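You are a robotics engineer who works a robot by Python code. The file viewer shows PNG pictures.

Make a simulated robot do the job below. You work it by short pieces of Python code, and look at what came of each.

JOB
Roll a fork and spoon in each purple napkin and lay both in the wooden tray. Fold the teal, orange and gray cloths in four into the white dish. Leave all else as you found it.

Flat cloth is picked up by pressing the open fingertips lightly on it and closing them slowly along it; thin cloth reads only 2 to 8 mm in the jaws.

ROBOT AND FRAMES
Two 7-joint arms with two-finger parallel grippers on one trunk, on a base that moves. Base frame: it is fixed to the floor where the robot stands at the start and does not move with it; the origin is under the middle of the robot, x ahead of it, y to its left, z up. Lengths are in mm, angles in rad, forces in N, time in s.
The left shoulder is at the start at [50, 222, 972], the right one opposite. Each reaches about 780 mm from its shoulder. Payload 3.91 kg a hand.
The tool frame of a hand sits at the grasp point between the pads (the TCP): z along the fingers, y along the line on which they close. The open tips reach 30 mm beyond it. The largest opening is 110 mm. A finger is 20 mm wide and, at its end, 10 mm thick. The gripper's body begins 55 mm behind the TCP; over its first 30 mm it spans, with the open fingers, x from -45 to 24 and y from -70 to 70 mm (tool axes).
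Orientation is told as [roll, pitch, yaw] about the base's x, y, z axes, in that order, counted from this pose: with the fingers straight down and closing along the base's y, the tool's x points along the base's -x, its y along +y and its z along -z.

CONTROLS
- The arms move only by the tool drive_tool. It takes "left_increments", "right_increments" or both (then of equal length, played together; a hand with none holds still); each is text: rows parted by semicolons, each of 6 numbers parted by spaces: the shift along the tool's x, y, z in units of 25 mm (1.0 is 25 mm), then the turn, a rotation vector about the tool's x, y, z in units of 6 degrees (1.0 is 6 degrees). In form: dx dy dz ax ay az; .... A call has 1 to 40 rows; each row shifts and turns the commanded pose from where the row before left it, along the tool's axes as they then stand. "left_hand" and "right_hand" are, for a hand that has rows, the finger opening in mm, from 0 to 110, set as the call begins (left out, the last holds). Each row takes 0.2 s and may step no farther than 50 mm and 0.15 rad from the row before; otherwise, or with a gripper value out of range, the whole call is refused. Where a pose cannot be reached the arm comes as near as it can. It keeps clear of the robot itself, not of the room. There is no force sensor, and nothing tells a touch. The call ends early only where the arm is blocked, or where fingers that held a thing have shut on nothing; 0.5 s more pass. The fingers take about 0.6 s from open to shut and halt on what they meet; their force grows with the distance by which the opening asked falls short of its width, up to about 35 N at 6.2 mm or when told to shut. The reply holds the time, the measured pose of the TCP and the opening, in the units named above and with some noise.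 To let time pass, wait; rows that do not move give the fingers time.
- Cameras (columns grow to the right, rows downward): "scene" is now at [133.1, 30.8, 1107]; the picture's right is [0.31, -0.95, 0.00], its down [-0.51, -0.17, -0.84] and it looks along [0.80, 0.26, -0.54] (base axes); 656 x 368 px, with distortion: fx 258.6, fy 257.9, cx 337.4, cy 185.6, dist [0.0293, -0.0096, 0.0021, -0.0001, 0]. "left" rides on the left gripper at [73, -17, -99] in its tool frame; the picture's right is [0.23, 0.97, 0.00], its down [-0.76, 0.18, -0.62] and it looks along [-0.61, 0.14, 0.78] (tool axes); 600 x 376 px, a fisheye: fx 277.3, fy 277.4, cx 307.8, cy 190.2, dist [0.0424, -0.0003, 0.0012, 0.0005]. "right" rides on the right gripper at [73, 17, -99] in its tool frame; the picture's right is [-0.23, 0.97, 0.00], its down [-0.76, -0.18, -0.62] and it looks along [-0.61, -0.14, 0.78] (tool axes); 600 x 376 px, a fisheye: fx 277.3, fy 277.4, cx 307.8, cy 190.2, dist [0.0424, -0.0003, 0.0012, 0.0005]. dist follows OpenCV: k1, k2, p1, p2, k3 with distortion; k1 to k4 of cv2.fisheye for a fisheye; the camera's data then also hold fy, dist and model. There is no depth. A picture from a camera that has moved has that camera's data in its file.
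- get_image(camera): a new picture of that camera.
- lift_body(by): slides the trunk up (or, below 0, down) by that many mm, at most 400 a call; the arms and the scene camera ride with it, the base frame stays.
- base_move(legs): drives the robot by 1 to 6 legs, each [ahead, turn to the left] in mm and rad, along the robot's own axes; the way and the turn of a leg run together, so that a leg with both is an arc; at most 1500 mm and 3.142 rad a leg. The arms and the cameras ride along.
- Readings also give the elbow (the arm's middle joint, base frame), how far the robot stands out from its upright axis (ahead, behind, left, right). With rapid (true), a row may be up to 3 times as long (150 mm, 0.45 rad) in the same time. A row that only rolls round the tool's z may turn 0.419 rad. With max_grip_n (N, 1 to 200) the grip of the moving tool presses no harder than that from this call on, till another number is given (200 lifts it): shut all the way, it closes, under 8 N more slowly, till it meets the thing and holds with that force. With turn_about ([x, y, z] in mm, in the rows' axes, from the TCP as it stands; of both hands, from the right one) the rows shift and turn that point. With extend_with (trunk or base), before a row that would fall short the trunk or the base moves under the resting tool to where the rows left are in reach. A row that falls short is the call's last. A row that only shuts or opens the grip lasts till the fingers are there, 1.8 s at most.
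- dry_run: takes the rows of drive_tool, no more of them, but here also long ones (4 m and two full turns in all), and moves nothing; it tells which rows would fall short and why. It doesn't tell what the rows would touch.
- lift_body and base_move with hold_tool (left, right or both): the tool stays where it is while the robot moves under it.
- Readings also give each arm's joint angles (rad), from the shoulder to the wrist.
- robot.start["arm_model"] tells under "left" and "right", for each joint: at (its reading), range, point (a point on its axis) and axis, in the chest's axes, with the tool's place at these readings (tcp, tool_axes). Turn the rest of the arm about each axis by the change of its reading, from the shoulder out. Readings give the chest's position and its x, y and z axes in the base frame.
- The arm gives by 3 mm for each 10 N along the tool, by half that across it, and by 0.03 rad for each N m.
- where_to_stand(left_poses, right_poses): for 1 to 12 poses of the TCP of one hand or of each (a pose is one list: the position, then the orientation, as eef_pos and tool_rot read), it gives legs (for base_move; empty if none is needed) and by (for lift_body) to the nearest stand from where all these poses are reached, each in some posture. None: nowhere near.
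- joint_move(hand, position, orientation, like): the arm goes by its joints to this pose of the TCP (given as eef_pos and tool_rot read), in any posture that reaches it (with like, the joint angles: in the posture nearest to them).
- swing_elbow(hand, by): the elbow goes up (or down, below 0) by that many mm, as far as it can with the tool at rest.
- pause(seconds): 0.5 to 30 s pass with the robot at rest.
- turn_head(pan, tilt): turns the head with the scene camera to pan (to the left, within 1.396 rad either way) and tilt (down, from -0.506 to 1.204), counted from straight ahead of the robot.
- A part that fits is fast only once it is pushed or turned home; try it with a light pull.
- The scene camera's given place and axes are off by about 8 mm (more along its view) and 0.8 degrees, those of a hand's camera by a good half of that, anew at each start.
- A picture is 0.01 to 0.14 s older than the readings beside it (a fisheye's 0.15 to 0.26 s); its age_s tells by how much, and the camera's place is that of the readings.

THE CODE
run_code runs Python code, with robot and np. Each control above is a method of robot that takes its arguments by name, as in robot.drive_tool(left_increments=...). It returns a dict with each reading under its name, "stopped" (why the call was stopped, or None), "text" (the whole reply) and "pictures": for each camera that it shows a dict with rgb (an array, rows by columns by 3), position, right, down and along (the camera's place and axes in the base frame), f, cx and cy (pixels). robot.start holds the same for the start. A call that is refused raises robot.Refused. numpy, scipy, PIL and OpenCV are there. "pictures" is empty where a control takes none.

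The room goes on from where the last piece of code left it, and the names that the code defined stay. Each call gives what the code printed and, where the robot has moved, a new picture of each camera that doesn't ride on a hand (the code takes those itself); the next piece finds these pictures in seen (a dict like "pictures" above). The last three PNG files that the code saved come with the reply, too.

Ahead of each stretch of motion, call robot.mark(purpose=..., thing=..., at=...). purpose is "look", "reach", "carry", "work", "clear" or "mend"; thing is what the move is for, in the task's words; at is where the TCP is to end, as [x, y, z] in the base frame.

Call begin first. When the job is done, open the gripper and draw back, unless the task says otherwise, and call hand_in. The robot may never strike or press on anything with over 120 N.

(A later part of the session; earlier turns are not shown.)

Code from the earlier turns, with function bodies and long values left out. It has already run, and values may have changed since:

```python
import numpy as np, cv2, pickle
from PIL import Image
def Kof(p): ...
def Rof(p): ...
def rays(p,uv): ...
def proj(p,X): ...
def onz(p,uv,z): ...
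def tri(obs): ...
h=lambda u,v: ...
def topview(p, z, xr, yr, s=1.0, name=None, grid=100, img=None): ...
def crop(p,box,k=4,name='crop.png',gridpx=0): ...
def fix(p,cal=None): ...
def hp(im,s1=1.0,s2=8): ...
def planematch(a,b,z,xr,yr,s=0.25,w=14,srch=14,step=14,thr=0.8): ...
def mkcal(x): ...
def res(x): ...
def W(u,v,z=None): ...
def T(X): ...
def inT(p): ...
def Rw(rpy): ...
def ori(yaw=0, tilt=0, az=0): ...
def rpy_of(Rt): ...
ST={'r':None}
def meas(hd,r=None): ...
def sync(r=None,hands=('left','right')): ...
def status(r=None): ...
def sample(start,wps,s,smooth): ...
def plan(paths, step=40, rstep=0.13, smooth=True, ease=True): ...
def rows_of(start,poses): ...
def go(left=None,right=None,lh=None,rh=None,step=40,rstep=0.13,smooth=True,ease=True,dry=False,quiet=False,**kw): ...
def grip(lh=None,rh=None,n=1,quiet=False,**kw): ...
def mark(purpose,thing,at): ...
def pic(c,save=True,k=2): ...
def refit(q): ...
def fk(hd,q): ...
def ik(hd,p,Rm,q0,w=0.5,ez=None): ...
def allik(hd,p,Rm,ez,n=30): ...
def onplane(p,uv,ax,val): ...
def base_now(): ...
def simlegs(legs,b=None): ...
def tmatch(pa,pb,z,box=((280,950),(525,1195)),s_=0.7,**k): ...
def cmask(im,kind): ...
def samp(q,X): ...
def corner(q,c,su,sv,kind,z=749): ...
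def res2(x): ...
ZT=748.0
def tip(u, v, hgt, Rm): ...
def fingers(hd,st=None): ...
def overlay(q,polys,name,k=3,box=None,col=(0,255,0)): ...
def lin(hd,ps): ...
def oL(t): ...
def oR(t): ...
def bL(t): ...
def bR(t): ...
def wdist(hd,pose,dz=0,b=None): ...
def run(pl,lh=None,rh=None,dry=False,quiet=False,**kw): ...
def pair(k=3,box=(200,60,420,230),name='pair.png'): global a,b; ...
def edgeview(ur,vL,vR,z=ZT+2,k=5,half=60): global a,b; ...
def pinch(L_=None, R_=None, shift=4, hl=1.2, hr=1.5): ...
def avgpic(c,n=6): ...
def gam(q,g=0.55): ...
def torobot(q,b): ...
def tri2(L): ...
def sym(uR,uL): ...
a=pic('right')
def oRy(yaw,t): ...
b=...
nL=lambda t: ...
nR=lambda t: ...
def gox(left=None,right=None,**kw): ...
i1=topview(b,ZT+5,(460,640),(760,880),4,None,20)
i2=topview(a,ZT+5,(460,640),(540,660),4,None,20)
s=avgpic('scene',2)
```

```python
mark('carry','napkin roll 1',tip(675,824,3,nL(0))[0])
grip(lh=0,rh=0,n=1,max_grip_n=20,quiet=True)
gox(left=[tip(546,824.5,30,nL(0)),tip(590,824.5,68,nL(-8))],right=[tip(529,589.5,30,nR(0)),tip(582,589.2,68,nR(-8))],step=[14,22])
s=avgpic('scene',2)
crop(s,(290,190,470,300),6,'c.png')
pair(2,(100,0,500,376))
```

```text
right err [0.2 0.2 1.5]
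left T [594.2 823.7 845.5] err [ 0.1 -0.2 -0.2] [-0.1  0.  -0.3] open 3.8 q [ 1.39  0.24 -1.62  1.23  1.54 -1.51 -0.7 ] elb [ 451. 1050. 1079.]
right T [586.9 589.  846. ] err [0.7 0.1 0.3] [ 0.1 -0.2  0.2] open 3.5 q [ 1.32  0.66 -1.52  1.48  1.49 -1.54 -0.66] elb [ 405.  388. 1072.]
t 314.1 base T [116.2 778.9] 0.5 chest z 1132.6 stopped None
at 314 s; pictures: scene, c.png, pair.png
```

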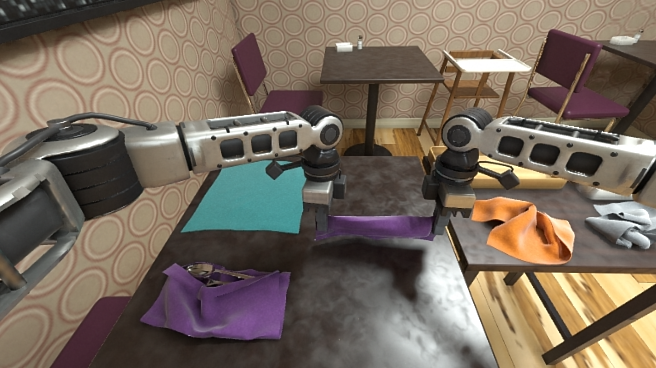

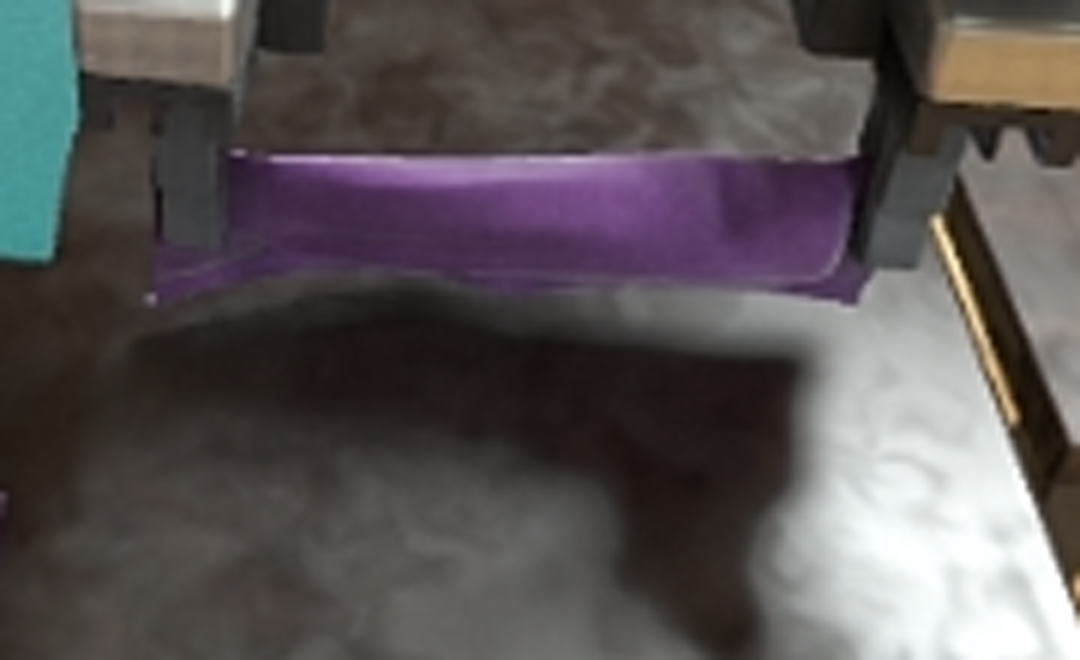

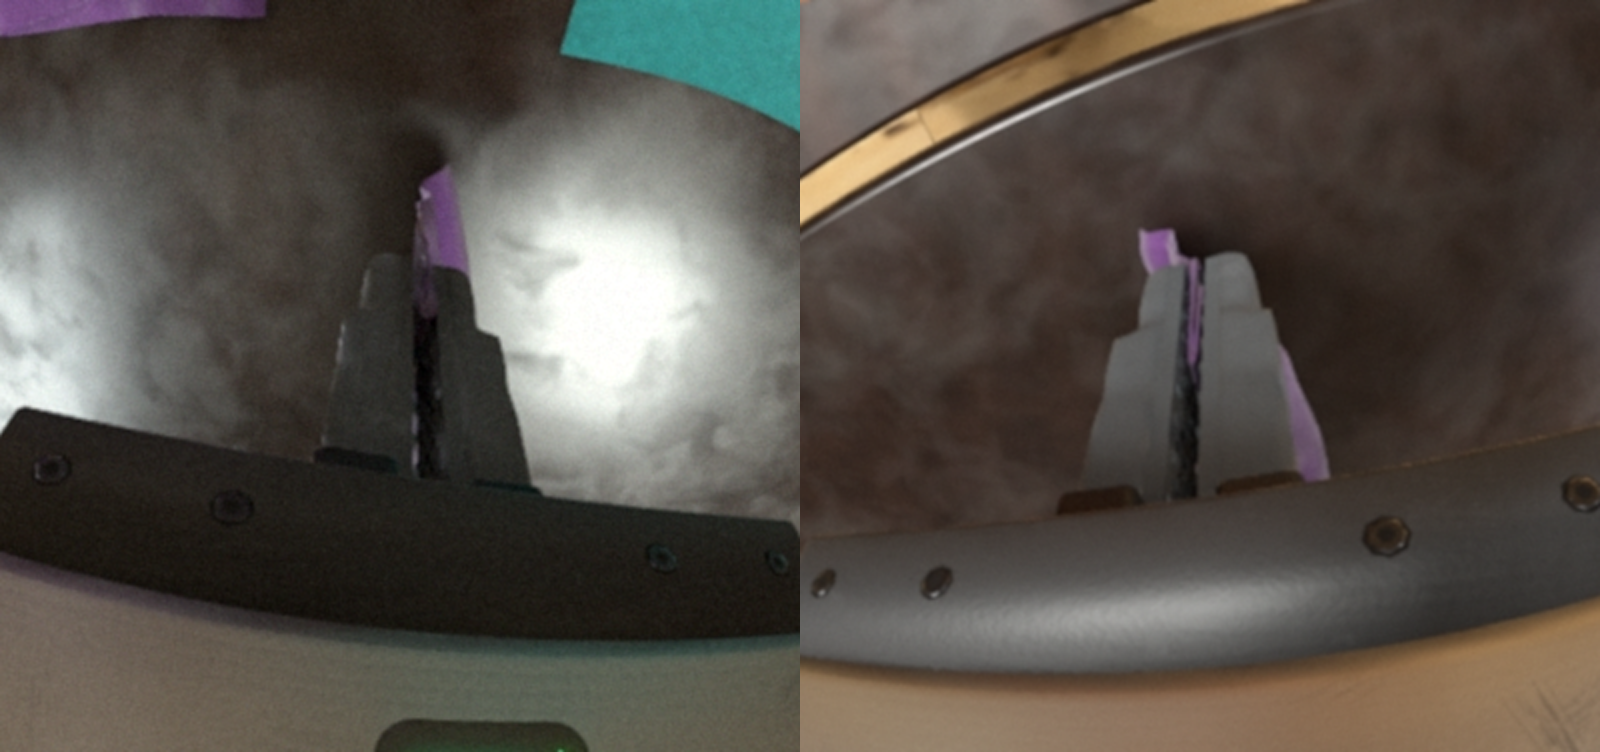

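```python
print(tri([(s,(315.3,240)),(b,(323.5,84))]), tri([(s,(433.3,240.3)),(a,(271.5,116))]))
s2=avgpic('scene',3)
print(onplane(s2,[(345,235.5),(375,238),(405,238),(350,216),(400,216)],0,592))
crop(s2,(290,190,470,300),6,'c.png')
for t_ in (-15,-8,0): print(t_,wdist('left',tip(630,824,25,nL(t_))),wdist('left',tip(665,824,3,nL(t_))),wdist('left',tip(675,824,3,nL(t_))))
```

```text
(array([594.5, 842.5, 763.8]), [0.6, 0.6]) (array([595.1, 581.8, 770.1]), [2.7, 2.7])
[[592.   775.25 784.8 ]
 [592.   709.15 776.75]
 [592.   643.75 777.83]
 [592.   765.75 848.93]
 [592.   665.35 849.98]]
-15 573 611 620
-8 547 584 593
0 517 555 564
at 314 s; pictures: c.png
```

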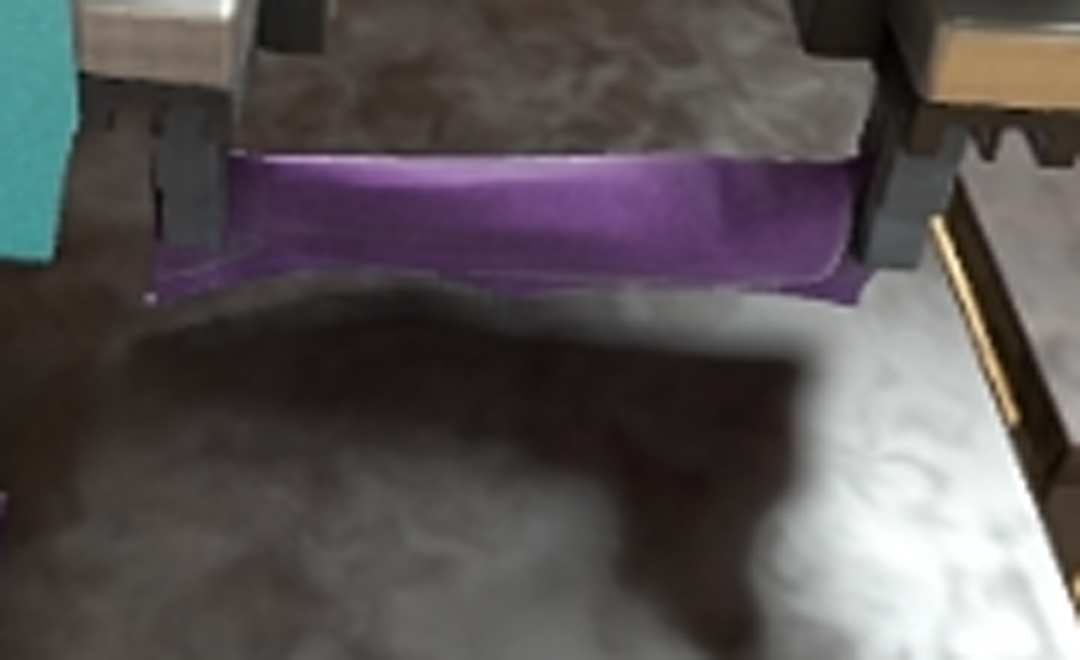

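```python
Lp=[tip(610,824.5,51,nL(-8)),tip(641,824.5,28,nL(-6)),tip(668,824.5,9,nL(-2)),tip(675,824.5,5,nL(0))]
Rp=[tip(604,589.1,47,nR(-8)),tip(636,589.1,26,nR(-6)),tip(664,589.1,9,nR(-2)),tip(671,589.1,5,nR(0))]
gox(left=Lp,right=Rp,step=[16,14,14,8])
s=avgpic('scene',2)
crop(s,(290,170,470,280),6,'c.png')
pair(2,(100,0,500,376))
```

```text
left T [674.9 823.9 783.1] err [-0.1 -0.6  0.1] [-0.2  0.2 -0.3] open 3.8 q [ 1.29  0.02 -1.63  0.68  1.44 -1.32 -1.02] elb [ 448.  985. 1049.]
right T [671.5 589.8 783.1] err [0.5 0.7 0.1] [ 0.2 -0.1  0.3] open 3.5 q [ 1.24  0.44 -1.52  1.01  1.36 -1.33 -0.89] elb [ 429.  448. 1044.]
t 316.7 base T [116.2 778.9] 0.5 chest z 1132.6 stopped None
at 317 s; pictures: scene, c.png, pair.png
```

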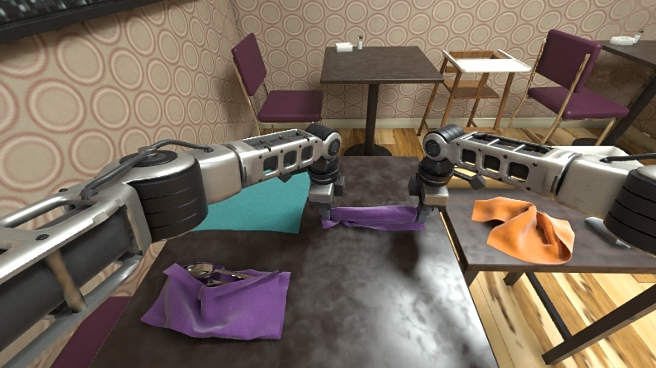

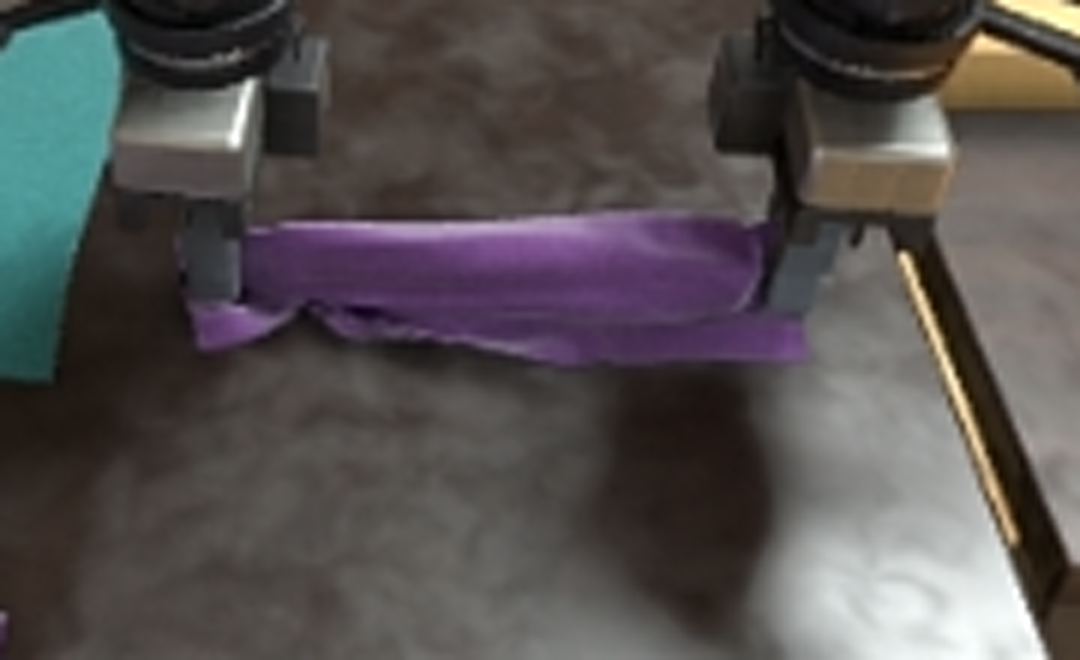

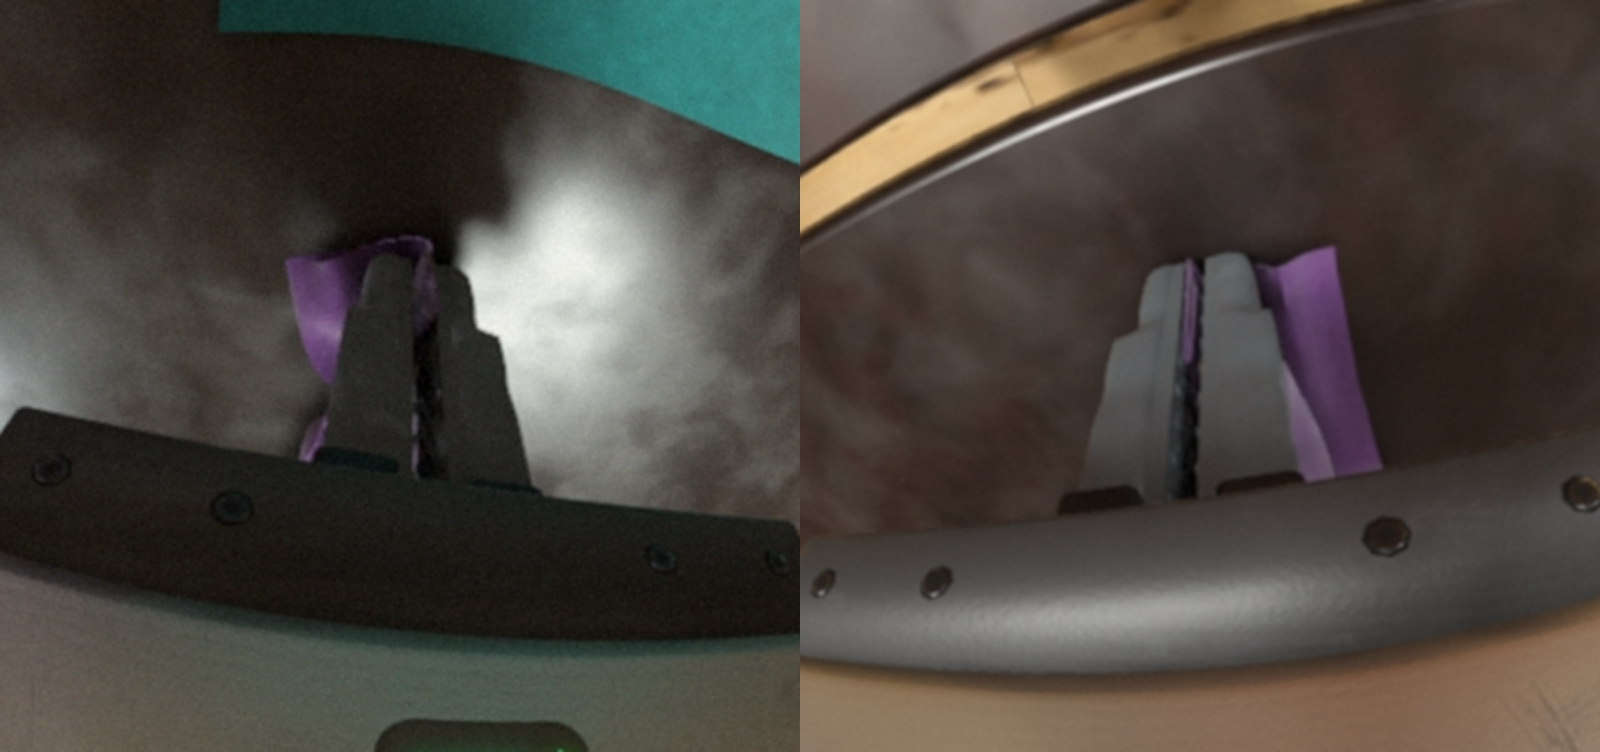

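```python
mark('clear','napkin roll 1',tip(640,835,90,nL(0))[0])
run({'left':[tip(675,824.5,h,nL(0)) for h in(6,7,9)],'right':[tip(671,589.1,h,nR(0)) for h in(6,7,9)]},lh=44,rh=48,quiet=True)
gox(left=[tip(674,828,55,nL(0)),tip(640,850,100,nL(0))],right=[tip(670,586,55,nR(0)),tip(630,610,100,nR(0))],step=[22,35],quiet=True)
s=avgpic('scene',3)
topview(s,ZT+10,(380,760),(540,1190),2,'top.png',50)
crop(s,(125,245,310,350),6,'c.png')
pair(2,(100,0,500,376))
```

```text
at 319 s; pictures: scene, top.png, c.png, pair.png
```

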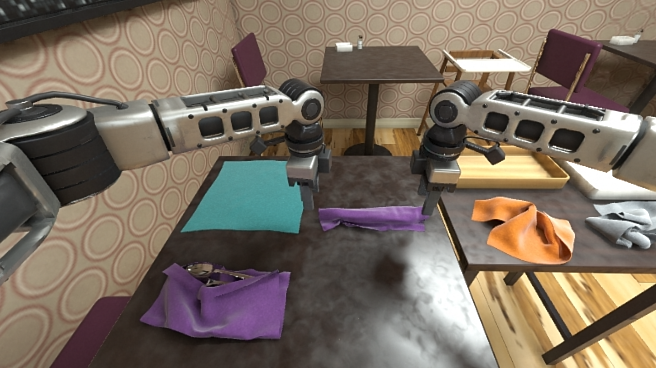

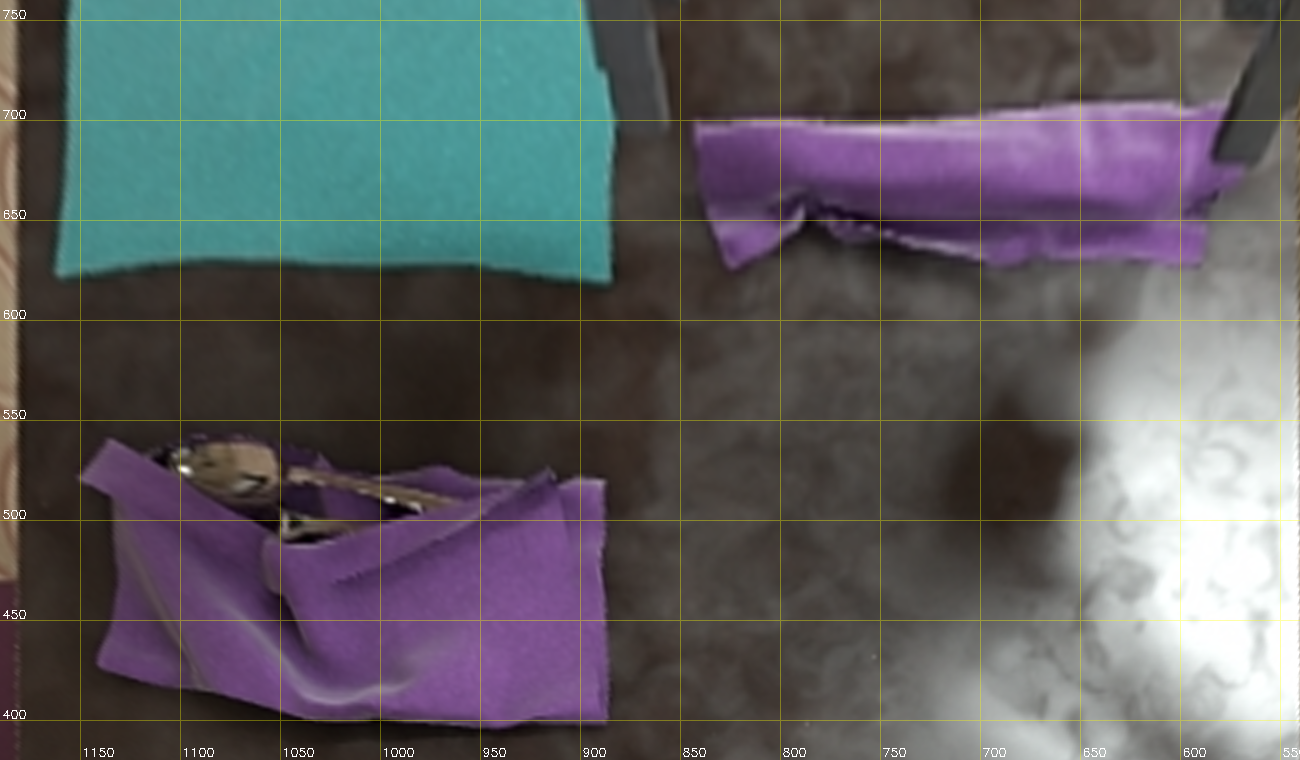

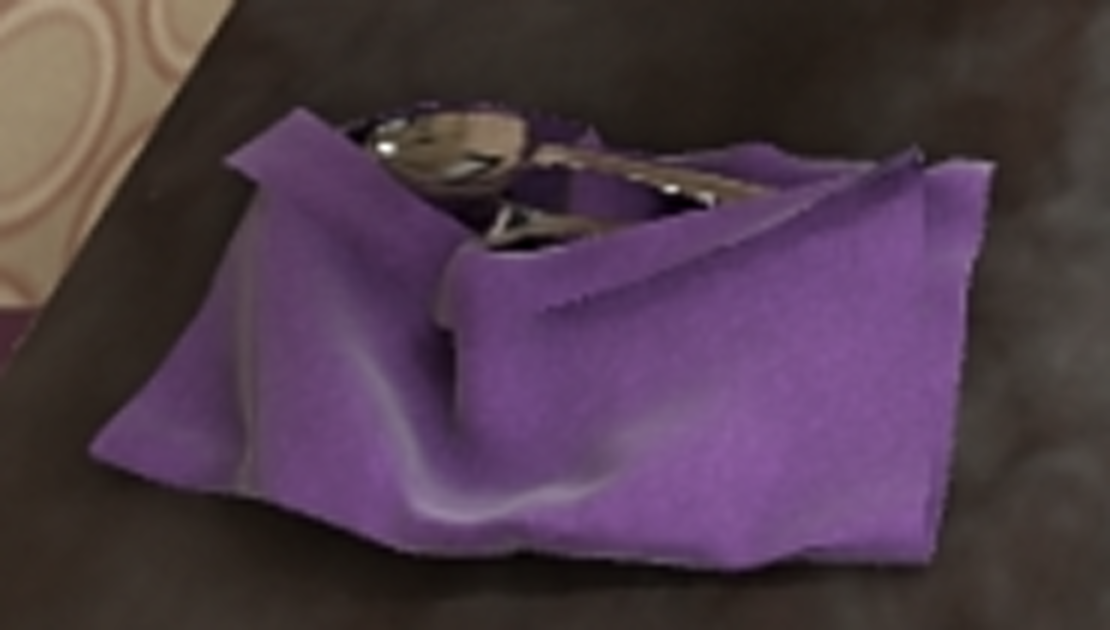

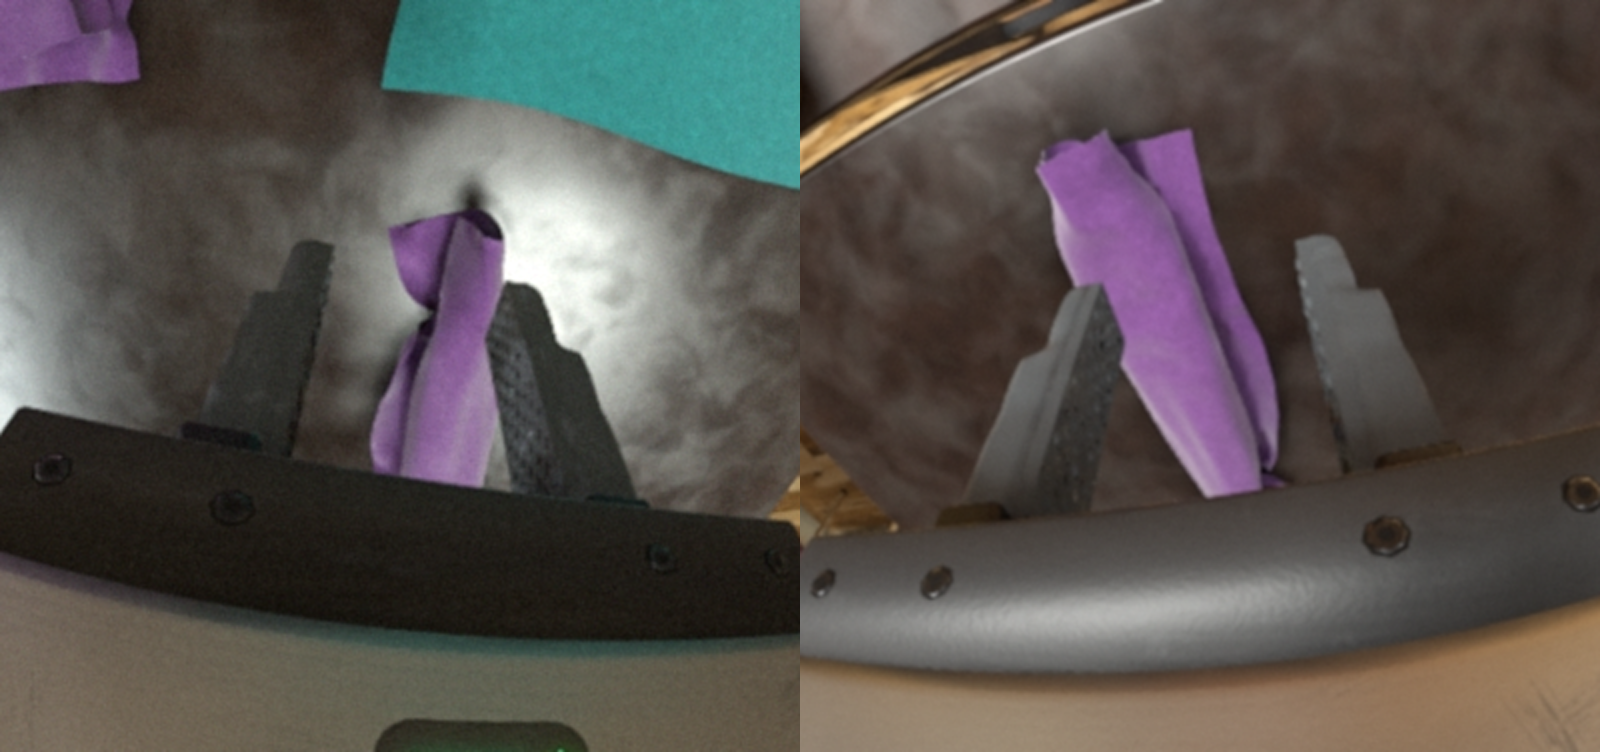

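```python
def chk(left=None,right=None,**kw):
    return go(left=left,right=right,dry=True,**kw)
r=chk(left=[tip(570,1000,110,ori(-80)),tip(520,1135,60,ori(-65)),tip(520,1135,4,ori(-65))],right=[tip(570,790,110,ori(95)),tip(510,922,60,ori(100)),tip(510,922,10,ori(100))])
r=chk(left=[tip(570,1000,110,ori(-80)),tip(520,1135,60,ori(-65)),tip(520,1135,4,ori(-65))],right=[tip(570,790,110,ori(95,10,90)),tip(510,922,60,ori(100,20,100)),tip(510,922,10,ori(100,20,100))])
print([ (j['range']) for j in robot.start['arm_model']['right']['joints']] if 'joints' in robot.start['arm_model']['right'] else robot.start['arm_model']['right'])
```

```text
rows 12 every row is in reach
rows 12 every row is in reach
{'at': [2.2054, 0.0007, -1.66696, 1.22854, -0.94143, 1.69629, -1.90311], 'range': [[-1.15192, 2.96706], [-0.40143, 2.56563], [-2.56563, 2.56563], [0.03491, 2.51327], [-2.86234, 2.86234], [-2.00713, 2.00713], [-3.00197, 3.00197]], 'point': [[50.0, -157.8, 0.0], [50.0, -222.2, 0.0], [121.9, -222.3, 52.9], [290.8, -202.5, 174.9], [335.5, -122.8, 198.2], [399.0, 60.7, 223.0], [399.1, 60.8, 168.0]], 'axis': [[0.0, -1.0, 0.0], [0.5928, 0.0, -0.8054], [0.8054, -0.0007, 0.5928], [-0.59, 0.096, 0.8017], [0.3244, 0.9374, 0.1265], [-0.945, 0.3271, -0.0004], [0.0008, 0.0011, -1.0]], 'slides': [False, False, False, False, False, False, False], 'tcp': [399.2, 61.0, 33.0], 'tool_axes': [[-1.0, 0.0009, -0.0008], [0.0009, 1.0, 0.0011], [0.0008, 0.0011, -1.0]]}
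at 319 s; pictures: scene
```

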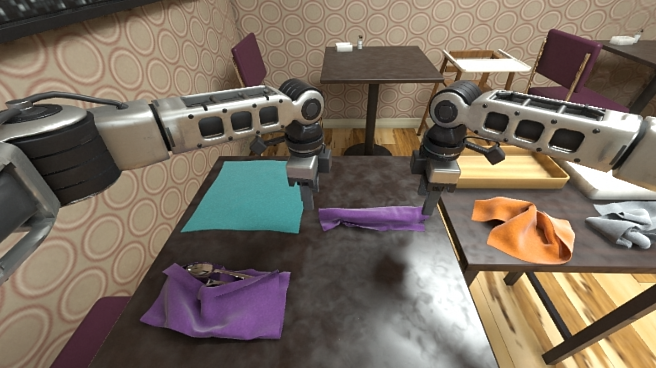

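```python
crop(s,(150,60,330,200),5,'c.png',20)
print(onz(s,[(245,150),(255,135),(262,125)],0))
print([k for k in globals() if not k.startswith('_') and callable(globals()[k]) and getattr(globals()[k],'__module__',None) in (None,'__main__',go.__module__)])
print(ST['r'].keys())
```

```text
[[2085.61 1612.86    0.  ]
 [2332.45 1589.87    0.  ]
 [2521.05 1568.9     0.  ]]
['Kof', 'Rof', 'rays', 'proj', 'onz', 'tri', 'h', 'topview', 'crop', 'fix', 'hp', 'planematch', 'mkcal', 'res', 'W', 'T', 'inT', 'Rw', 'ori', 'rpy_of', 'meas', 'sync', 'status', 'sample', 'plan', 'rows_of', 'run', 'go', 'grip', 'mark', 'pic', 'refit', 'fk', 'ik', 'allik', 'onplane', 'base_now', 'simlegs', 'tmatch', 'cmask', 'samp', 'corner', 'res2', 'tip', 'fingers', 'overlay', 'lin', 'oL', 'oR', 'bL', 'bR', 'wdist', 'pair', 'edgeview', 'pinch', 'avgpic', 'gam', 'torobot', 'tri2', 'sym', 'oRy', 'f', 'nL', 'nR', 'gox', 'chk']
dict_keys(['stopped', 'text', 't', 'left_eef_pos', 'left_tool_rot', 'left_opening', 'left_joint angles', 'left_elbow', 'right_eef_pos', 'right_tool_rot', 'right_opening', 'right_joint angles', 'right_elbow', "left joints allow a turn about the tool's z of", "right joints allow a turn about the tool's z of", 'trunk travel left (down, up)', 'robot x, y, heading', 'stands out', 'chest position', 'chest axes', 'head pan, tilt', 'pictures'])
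at 319 s; pictures: c.png
```

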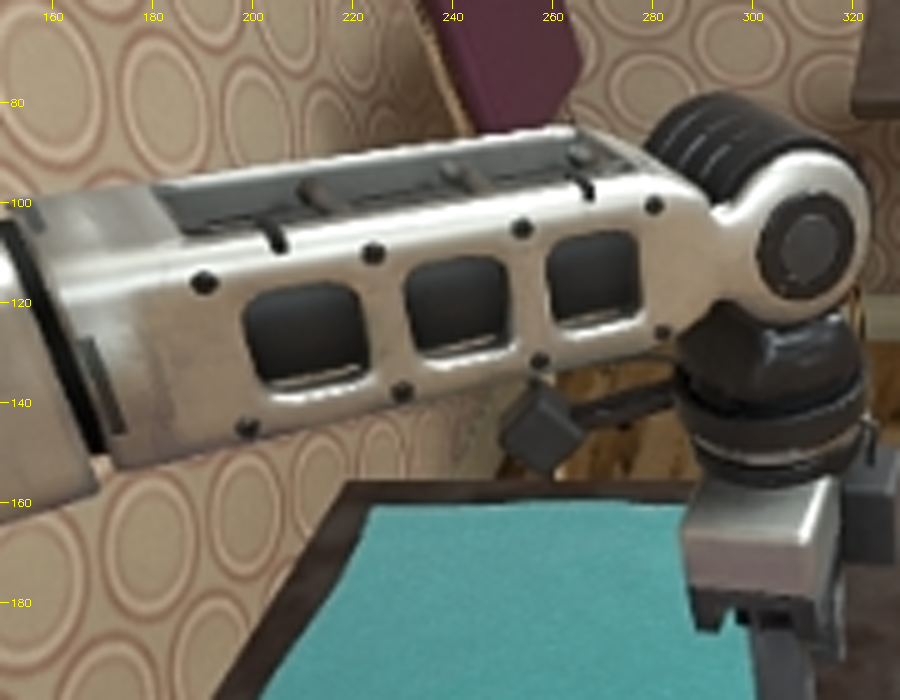

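```python
mark('reach','purple napkin 2: top corners',tip(518,1132,55,ori(-70))[0])
gox(left=[tip(570,1000,105,ori(-82)),tip(518,1132,55,ori(-70))],right=[tip(565,790,105,ori(95)),tip(508,925,55,ori(100))],lh=28,rh=28,step=45)
s=avgpic('scene',3)
a=avgpic('right',3); b=avgpic('left',4)
Image.fromarray(np.hstack([cv2.resize(gam(q,0.8)['rgb'][20:300,150:450] if isinstance(gam(q,0.8),dict) else gam(q,0.8)[20:300,150:450],None,fx=2.6,fy=2.6,interpolation=cv2.INTER_CUBIC) for q in(b,a)])).save('pair.png')
crop(s,(125,225,310,350),6,'c.png')
```

```text
left T [ 518.7 1132.5  831.2] err [ 0.7  0.5 -1.8] [-0.4  0.2 -0.2] open 26.9 q [ 1.34  1.22 -1.66  1.79  1.43 -1.3  -0.64] elb [ 279. 1271. 1102.]
right T [506.1 924.8 833.4] err [-1.9 -0.2  0.4] [0.3 0.2 0.3] open 28.2 q [ 1.29 -0.24 -1.6   1.14  1.31 -1.49 -0.35] elb [ 437.  645. 1052.]
t 321.6 base T [116.2 778.9] 0.5 chest z 1131.9 stopped None
at 322 s; pictures: scene, pair.png, c.png
```

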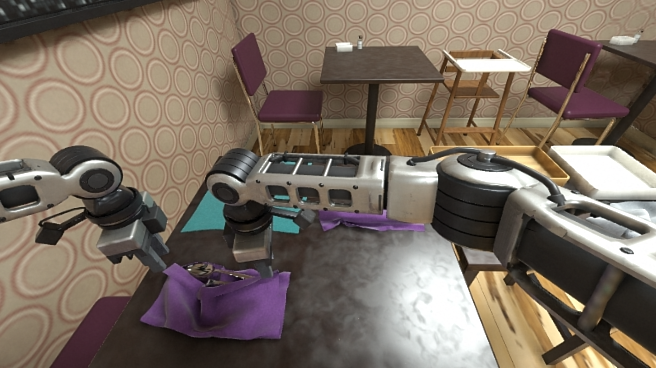

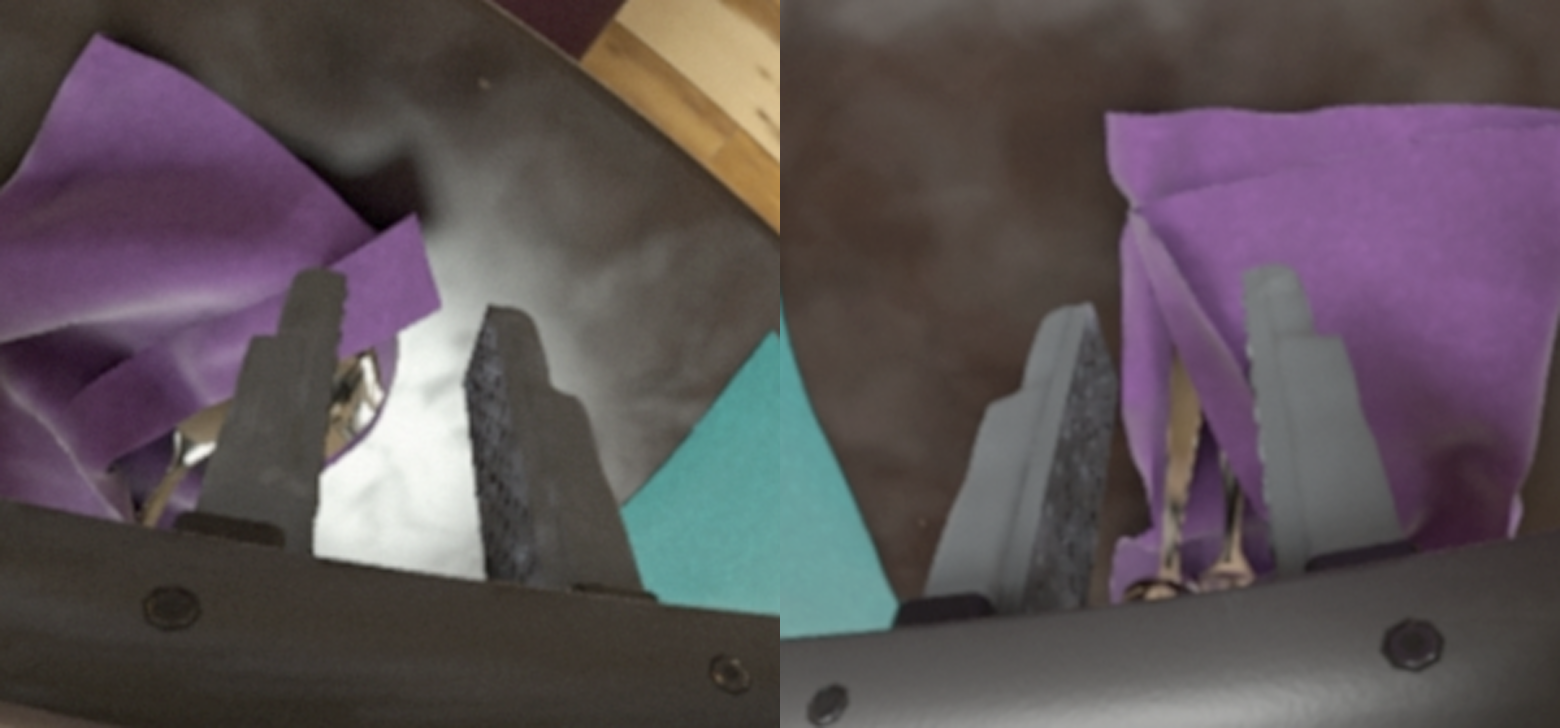

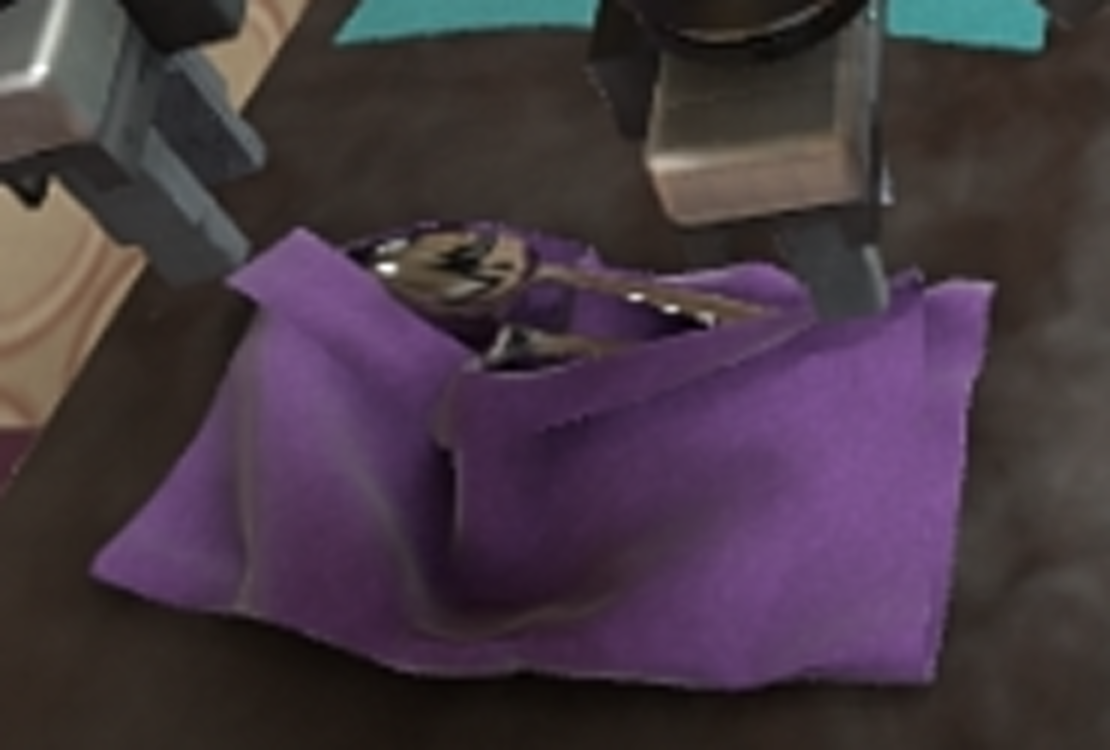

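```python
Lc=lambda x,y:(150+x/2.6-.3,20+y/2.6-.3); Rc=lambda x,y:(150+(x-780)/2.6-.3,20+y/2.6-.3); Sc=lambda x,y:(125+x/6-.4,225+y/6-.4)
print('L1',tri([(b,Lc(415,215)),(s,Sc(228,280))]))
print('L2',tri([(b,Lc(440,305)),(s,Sc(300,228))]))
print('L3',tri([(b,Lc(377,232)),(s,Sc(265,303))]))
print('Lnear',tri([(b,Lc(98,35)),(s,Sc(92,572))]))
print('R1',tri([(a,Rc(1132,207)),(s,Sc(918,270))]))
print('Rb',tri([(a,Rc(1106,112)),(s,Sc(995,283))]))
crop(a,(250,70,370,220),8,'c.png',10)
crop(b,(250,70,340,200),8,'c2.png',10)
i1=topview(b,ZT+12,(440,570),(1040,1170),5,None,20); i2=topview(a,ZT+8,(440,570),(870,1000),5,None,20)
Image.fromarray(np.hstack([i1,i2])).save('e.png')
```

```text
L1 (array([ 515.7, 1142.4,  766.9]), [0.4, 0.4])
L2 (array([ 533.7, 1126.4,  769.1]), [0.3, 0.3])
L3 (array([ 511.7, 1131.2,  759.5]), [0.5, 0.5])
Lnear (array([ 427.4, 1140.4,  756.7]), [0.5, 0.5])
R1 (array([516.6, 910. , 770.9]), [0.8, 0.8])
Rb (array([522.2, 889.3, 753.8]), [1.3, 1.3])
at 322 s; pictures: c.png, c2.png, e.png
```

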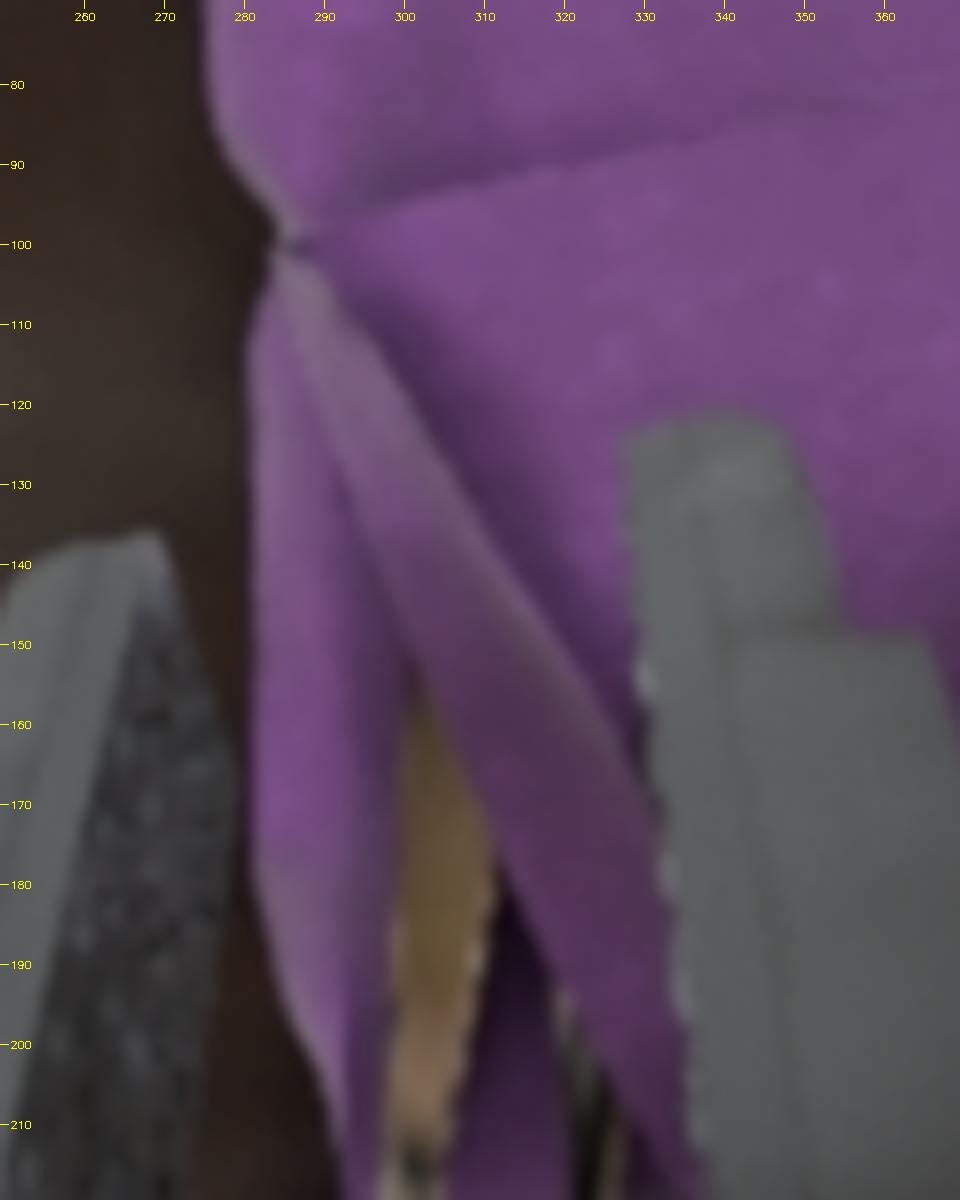

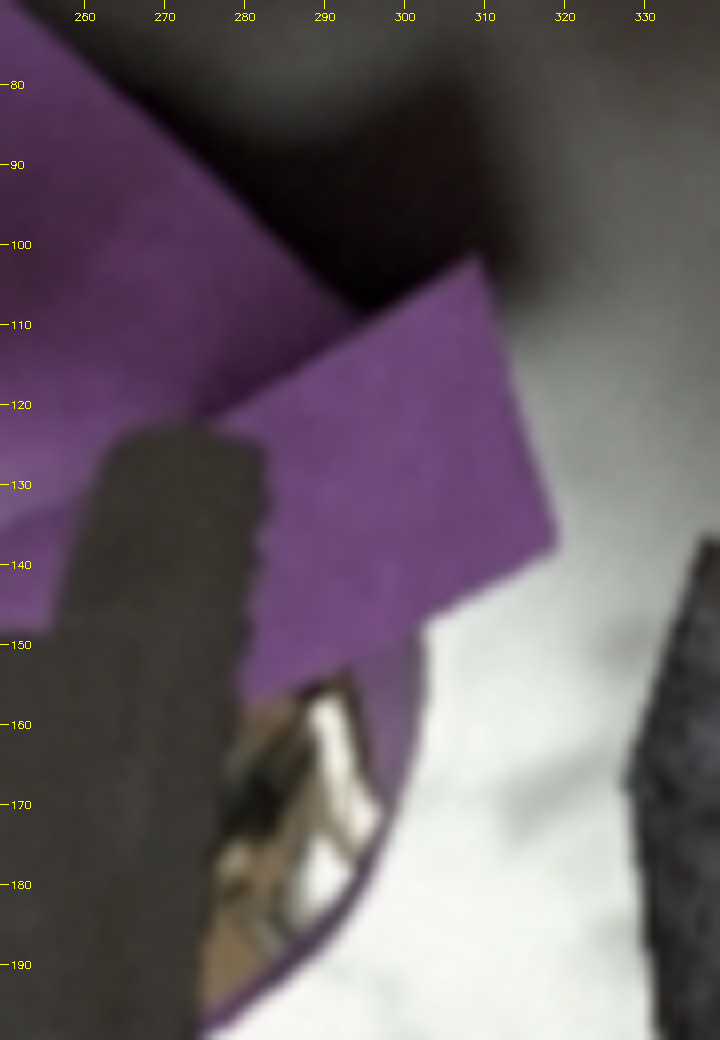

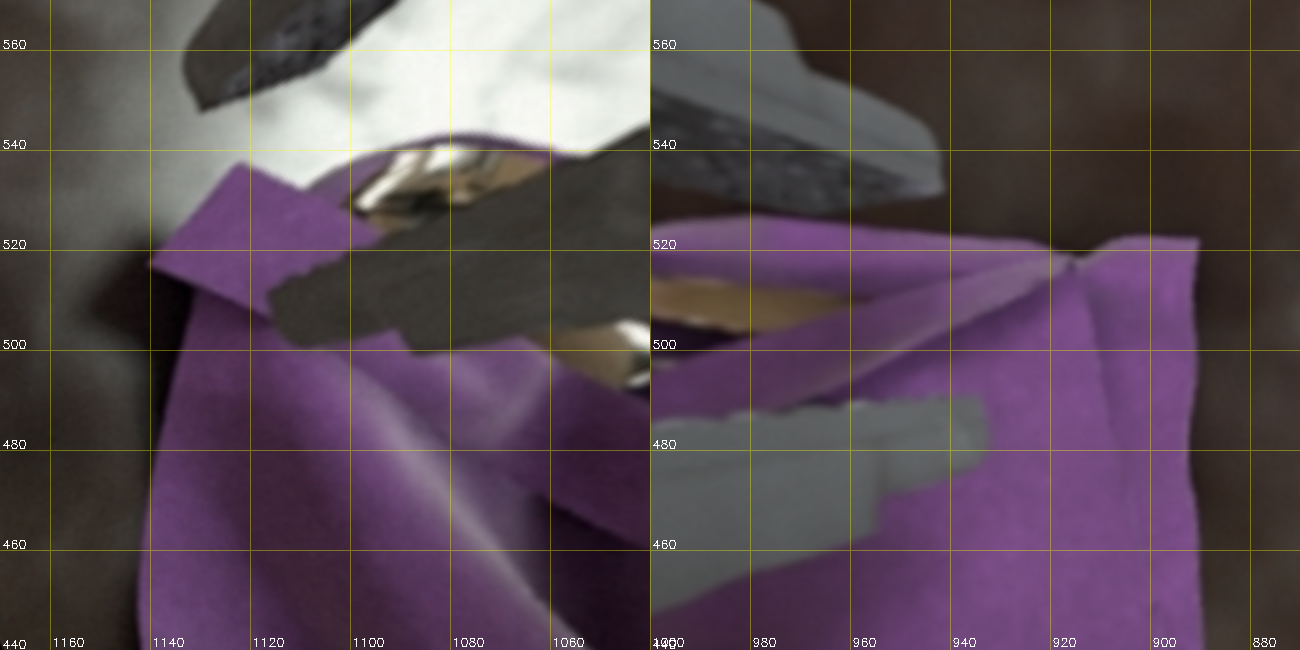

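```python
RLa=ori(-105); RRa=ori(107)
mark('reach','purple napkin 2: top corners',tip(519,1130,10,RLa)[0])
gox(left=[tip(519,1130,38,RLa),tip(519,1130,10,RLa)],right=[tip(512,924,38,RRa),tip(512,924,12,RRa)],lh=42,rh=24,step=[14,12],rstep=0.145,quiet=True)
grip(lh=0,rh=0,n=5,max_grip_n=7)
pair(2,(100,0,500,376))
```

```text
left err [ 0.8  0.1 -1.1]
right err [-1.4 -0.4 -0.2]
left T [ 519.8 1130.   786.8] err [ 0.8  0.  -1.2] [-0.2  0.  -0.1] open 6.2 q [ 1.3   1.16 -1.74  1.72  1.39 -1.17 -1.23] elb [ 291. 1264. 1092.]
right T [510.6 923.8 790.2] err [-1.4 -0.2  0.2] [0.3 0.1 0.3] open 1.8 q [ 1.23 -0.26 -1.67  1.04  1.28 -1.4  -0.52] elb [ 430.  651. 1034.]
t 327.2 base T [116.2 778.9] 0.5 chest z 1131.8 stopped None
at 327 s; pictures: scene, pair.png
```

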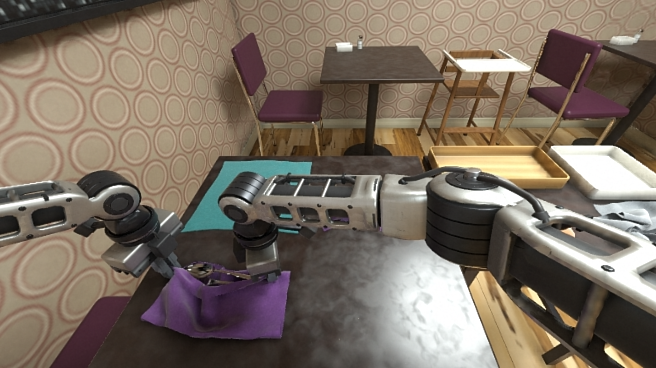

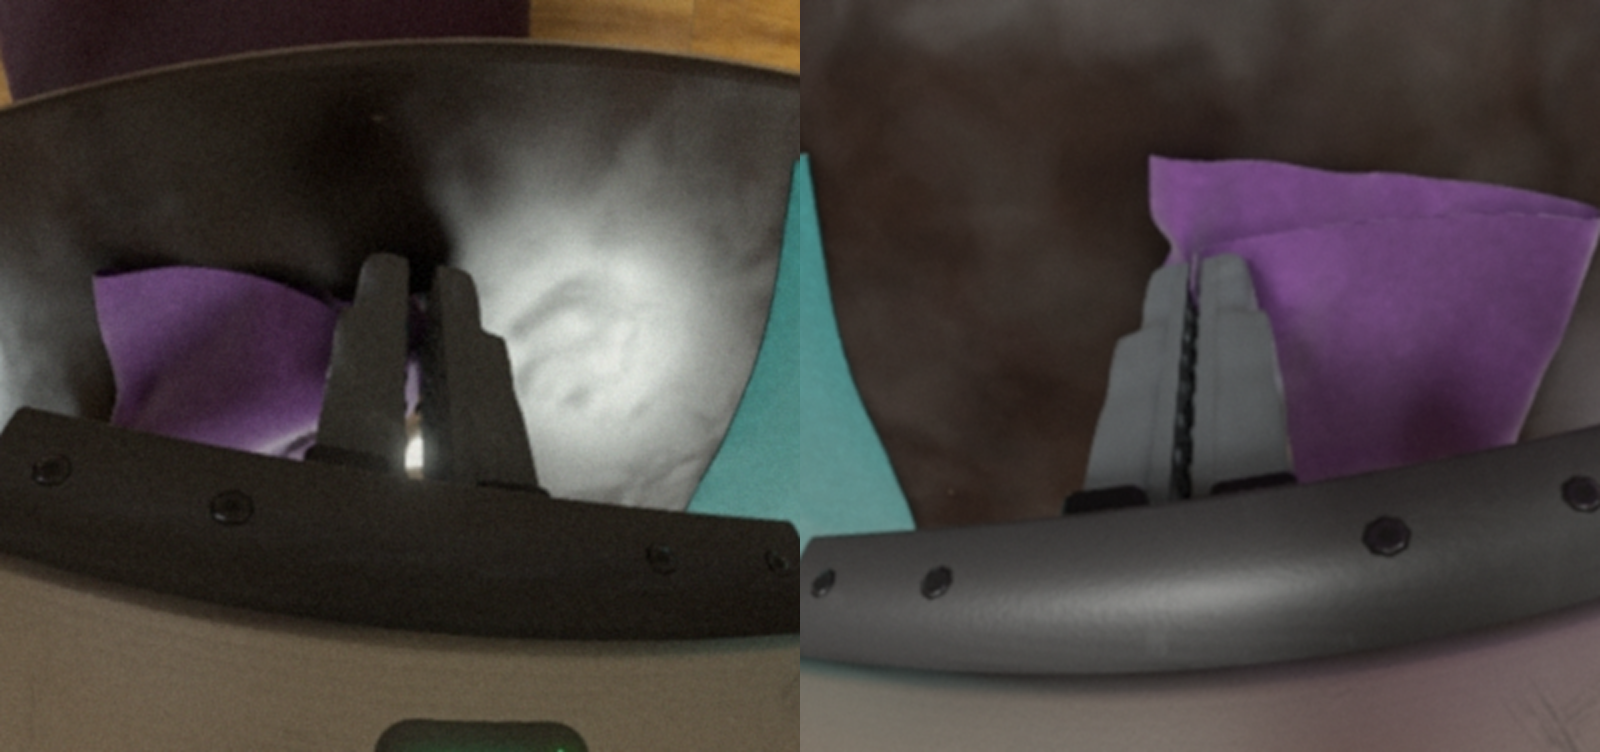

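```python
mark('mend','purple napkin 2: lift it to lay it out flat',tip(480,1132,115,ori(-92))[0])
gox(left=[tip(514,1130,40,ori(-102)),tip(480,1132,115,ori(-92))],right=[tip(508,921,42,ori(103)),tip(480,908,115,ori(92))],step=[16,28],max_grip_n=15)
s=avgpic('scene',2)
crop(s,(105,200,330,350),5,'c.png')
pair(2,(100,0,500,376))
```

```text
left T [ 480.4 1132.6  892.2] err [ 0.4  0.6 -0.8] [-0.2  0.3 -0.1] open 5.4 q [ 1.45  1.36 -1.61  2.    1.49 -1.44 -0.97] elb [ 240. 1286. 1122.]
right T [478.1 907.2 893.2] err [-1.9 -0.8  0.2] [0.3 0.1 0.3] open 1.8 q [ 1.38 -0.15 -1.53  1.4   1.37 -1.6  -0.07] elb [ 451.  619. 1077.]
t 328.8 base T [116.2 778.9] 0.5 chest z 1132.9 stopped None
at 329 s; pictures: scene, c.png, pair.png
```

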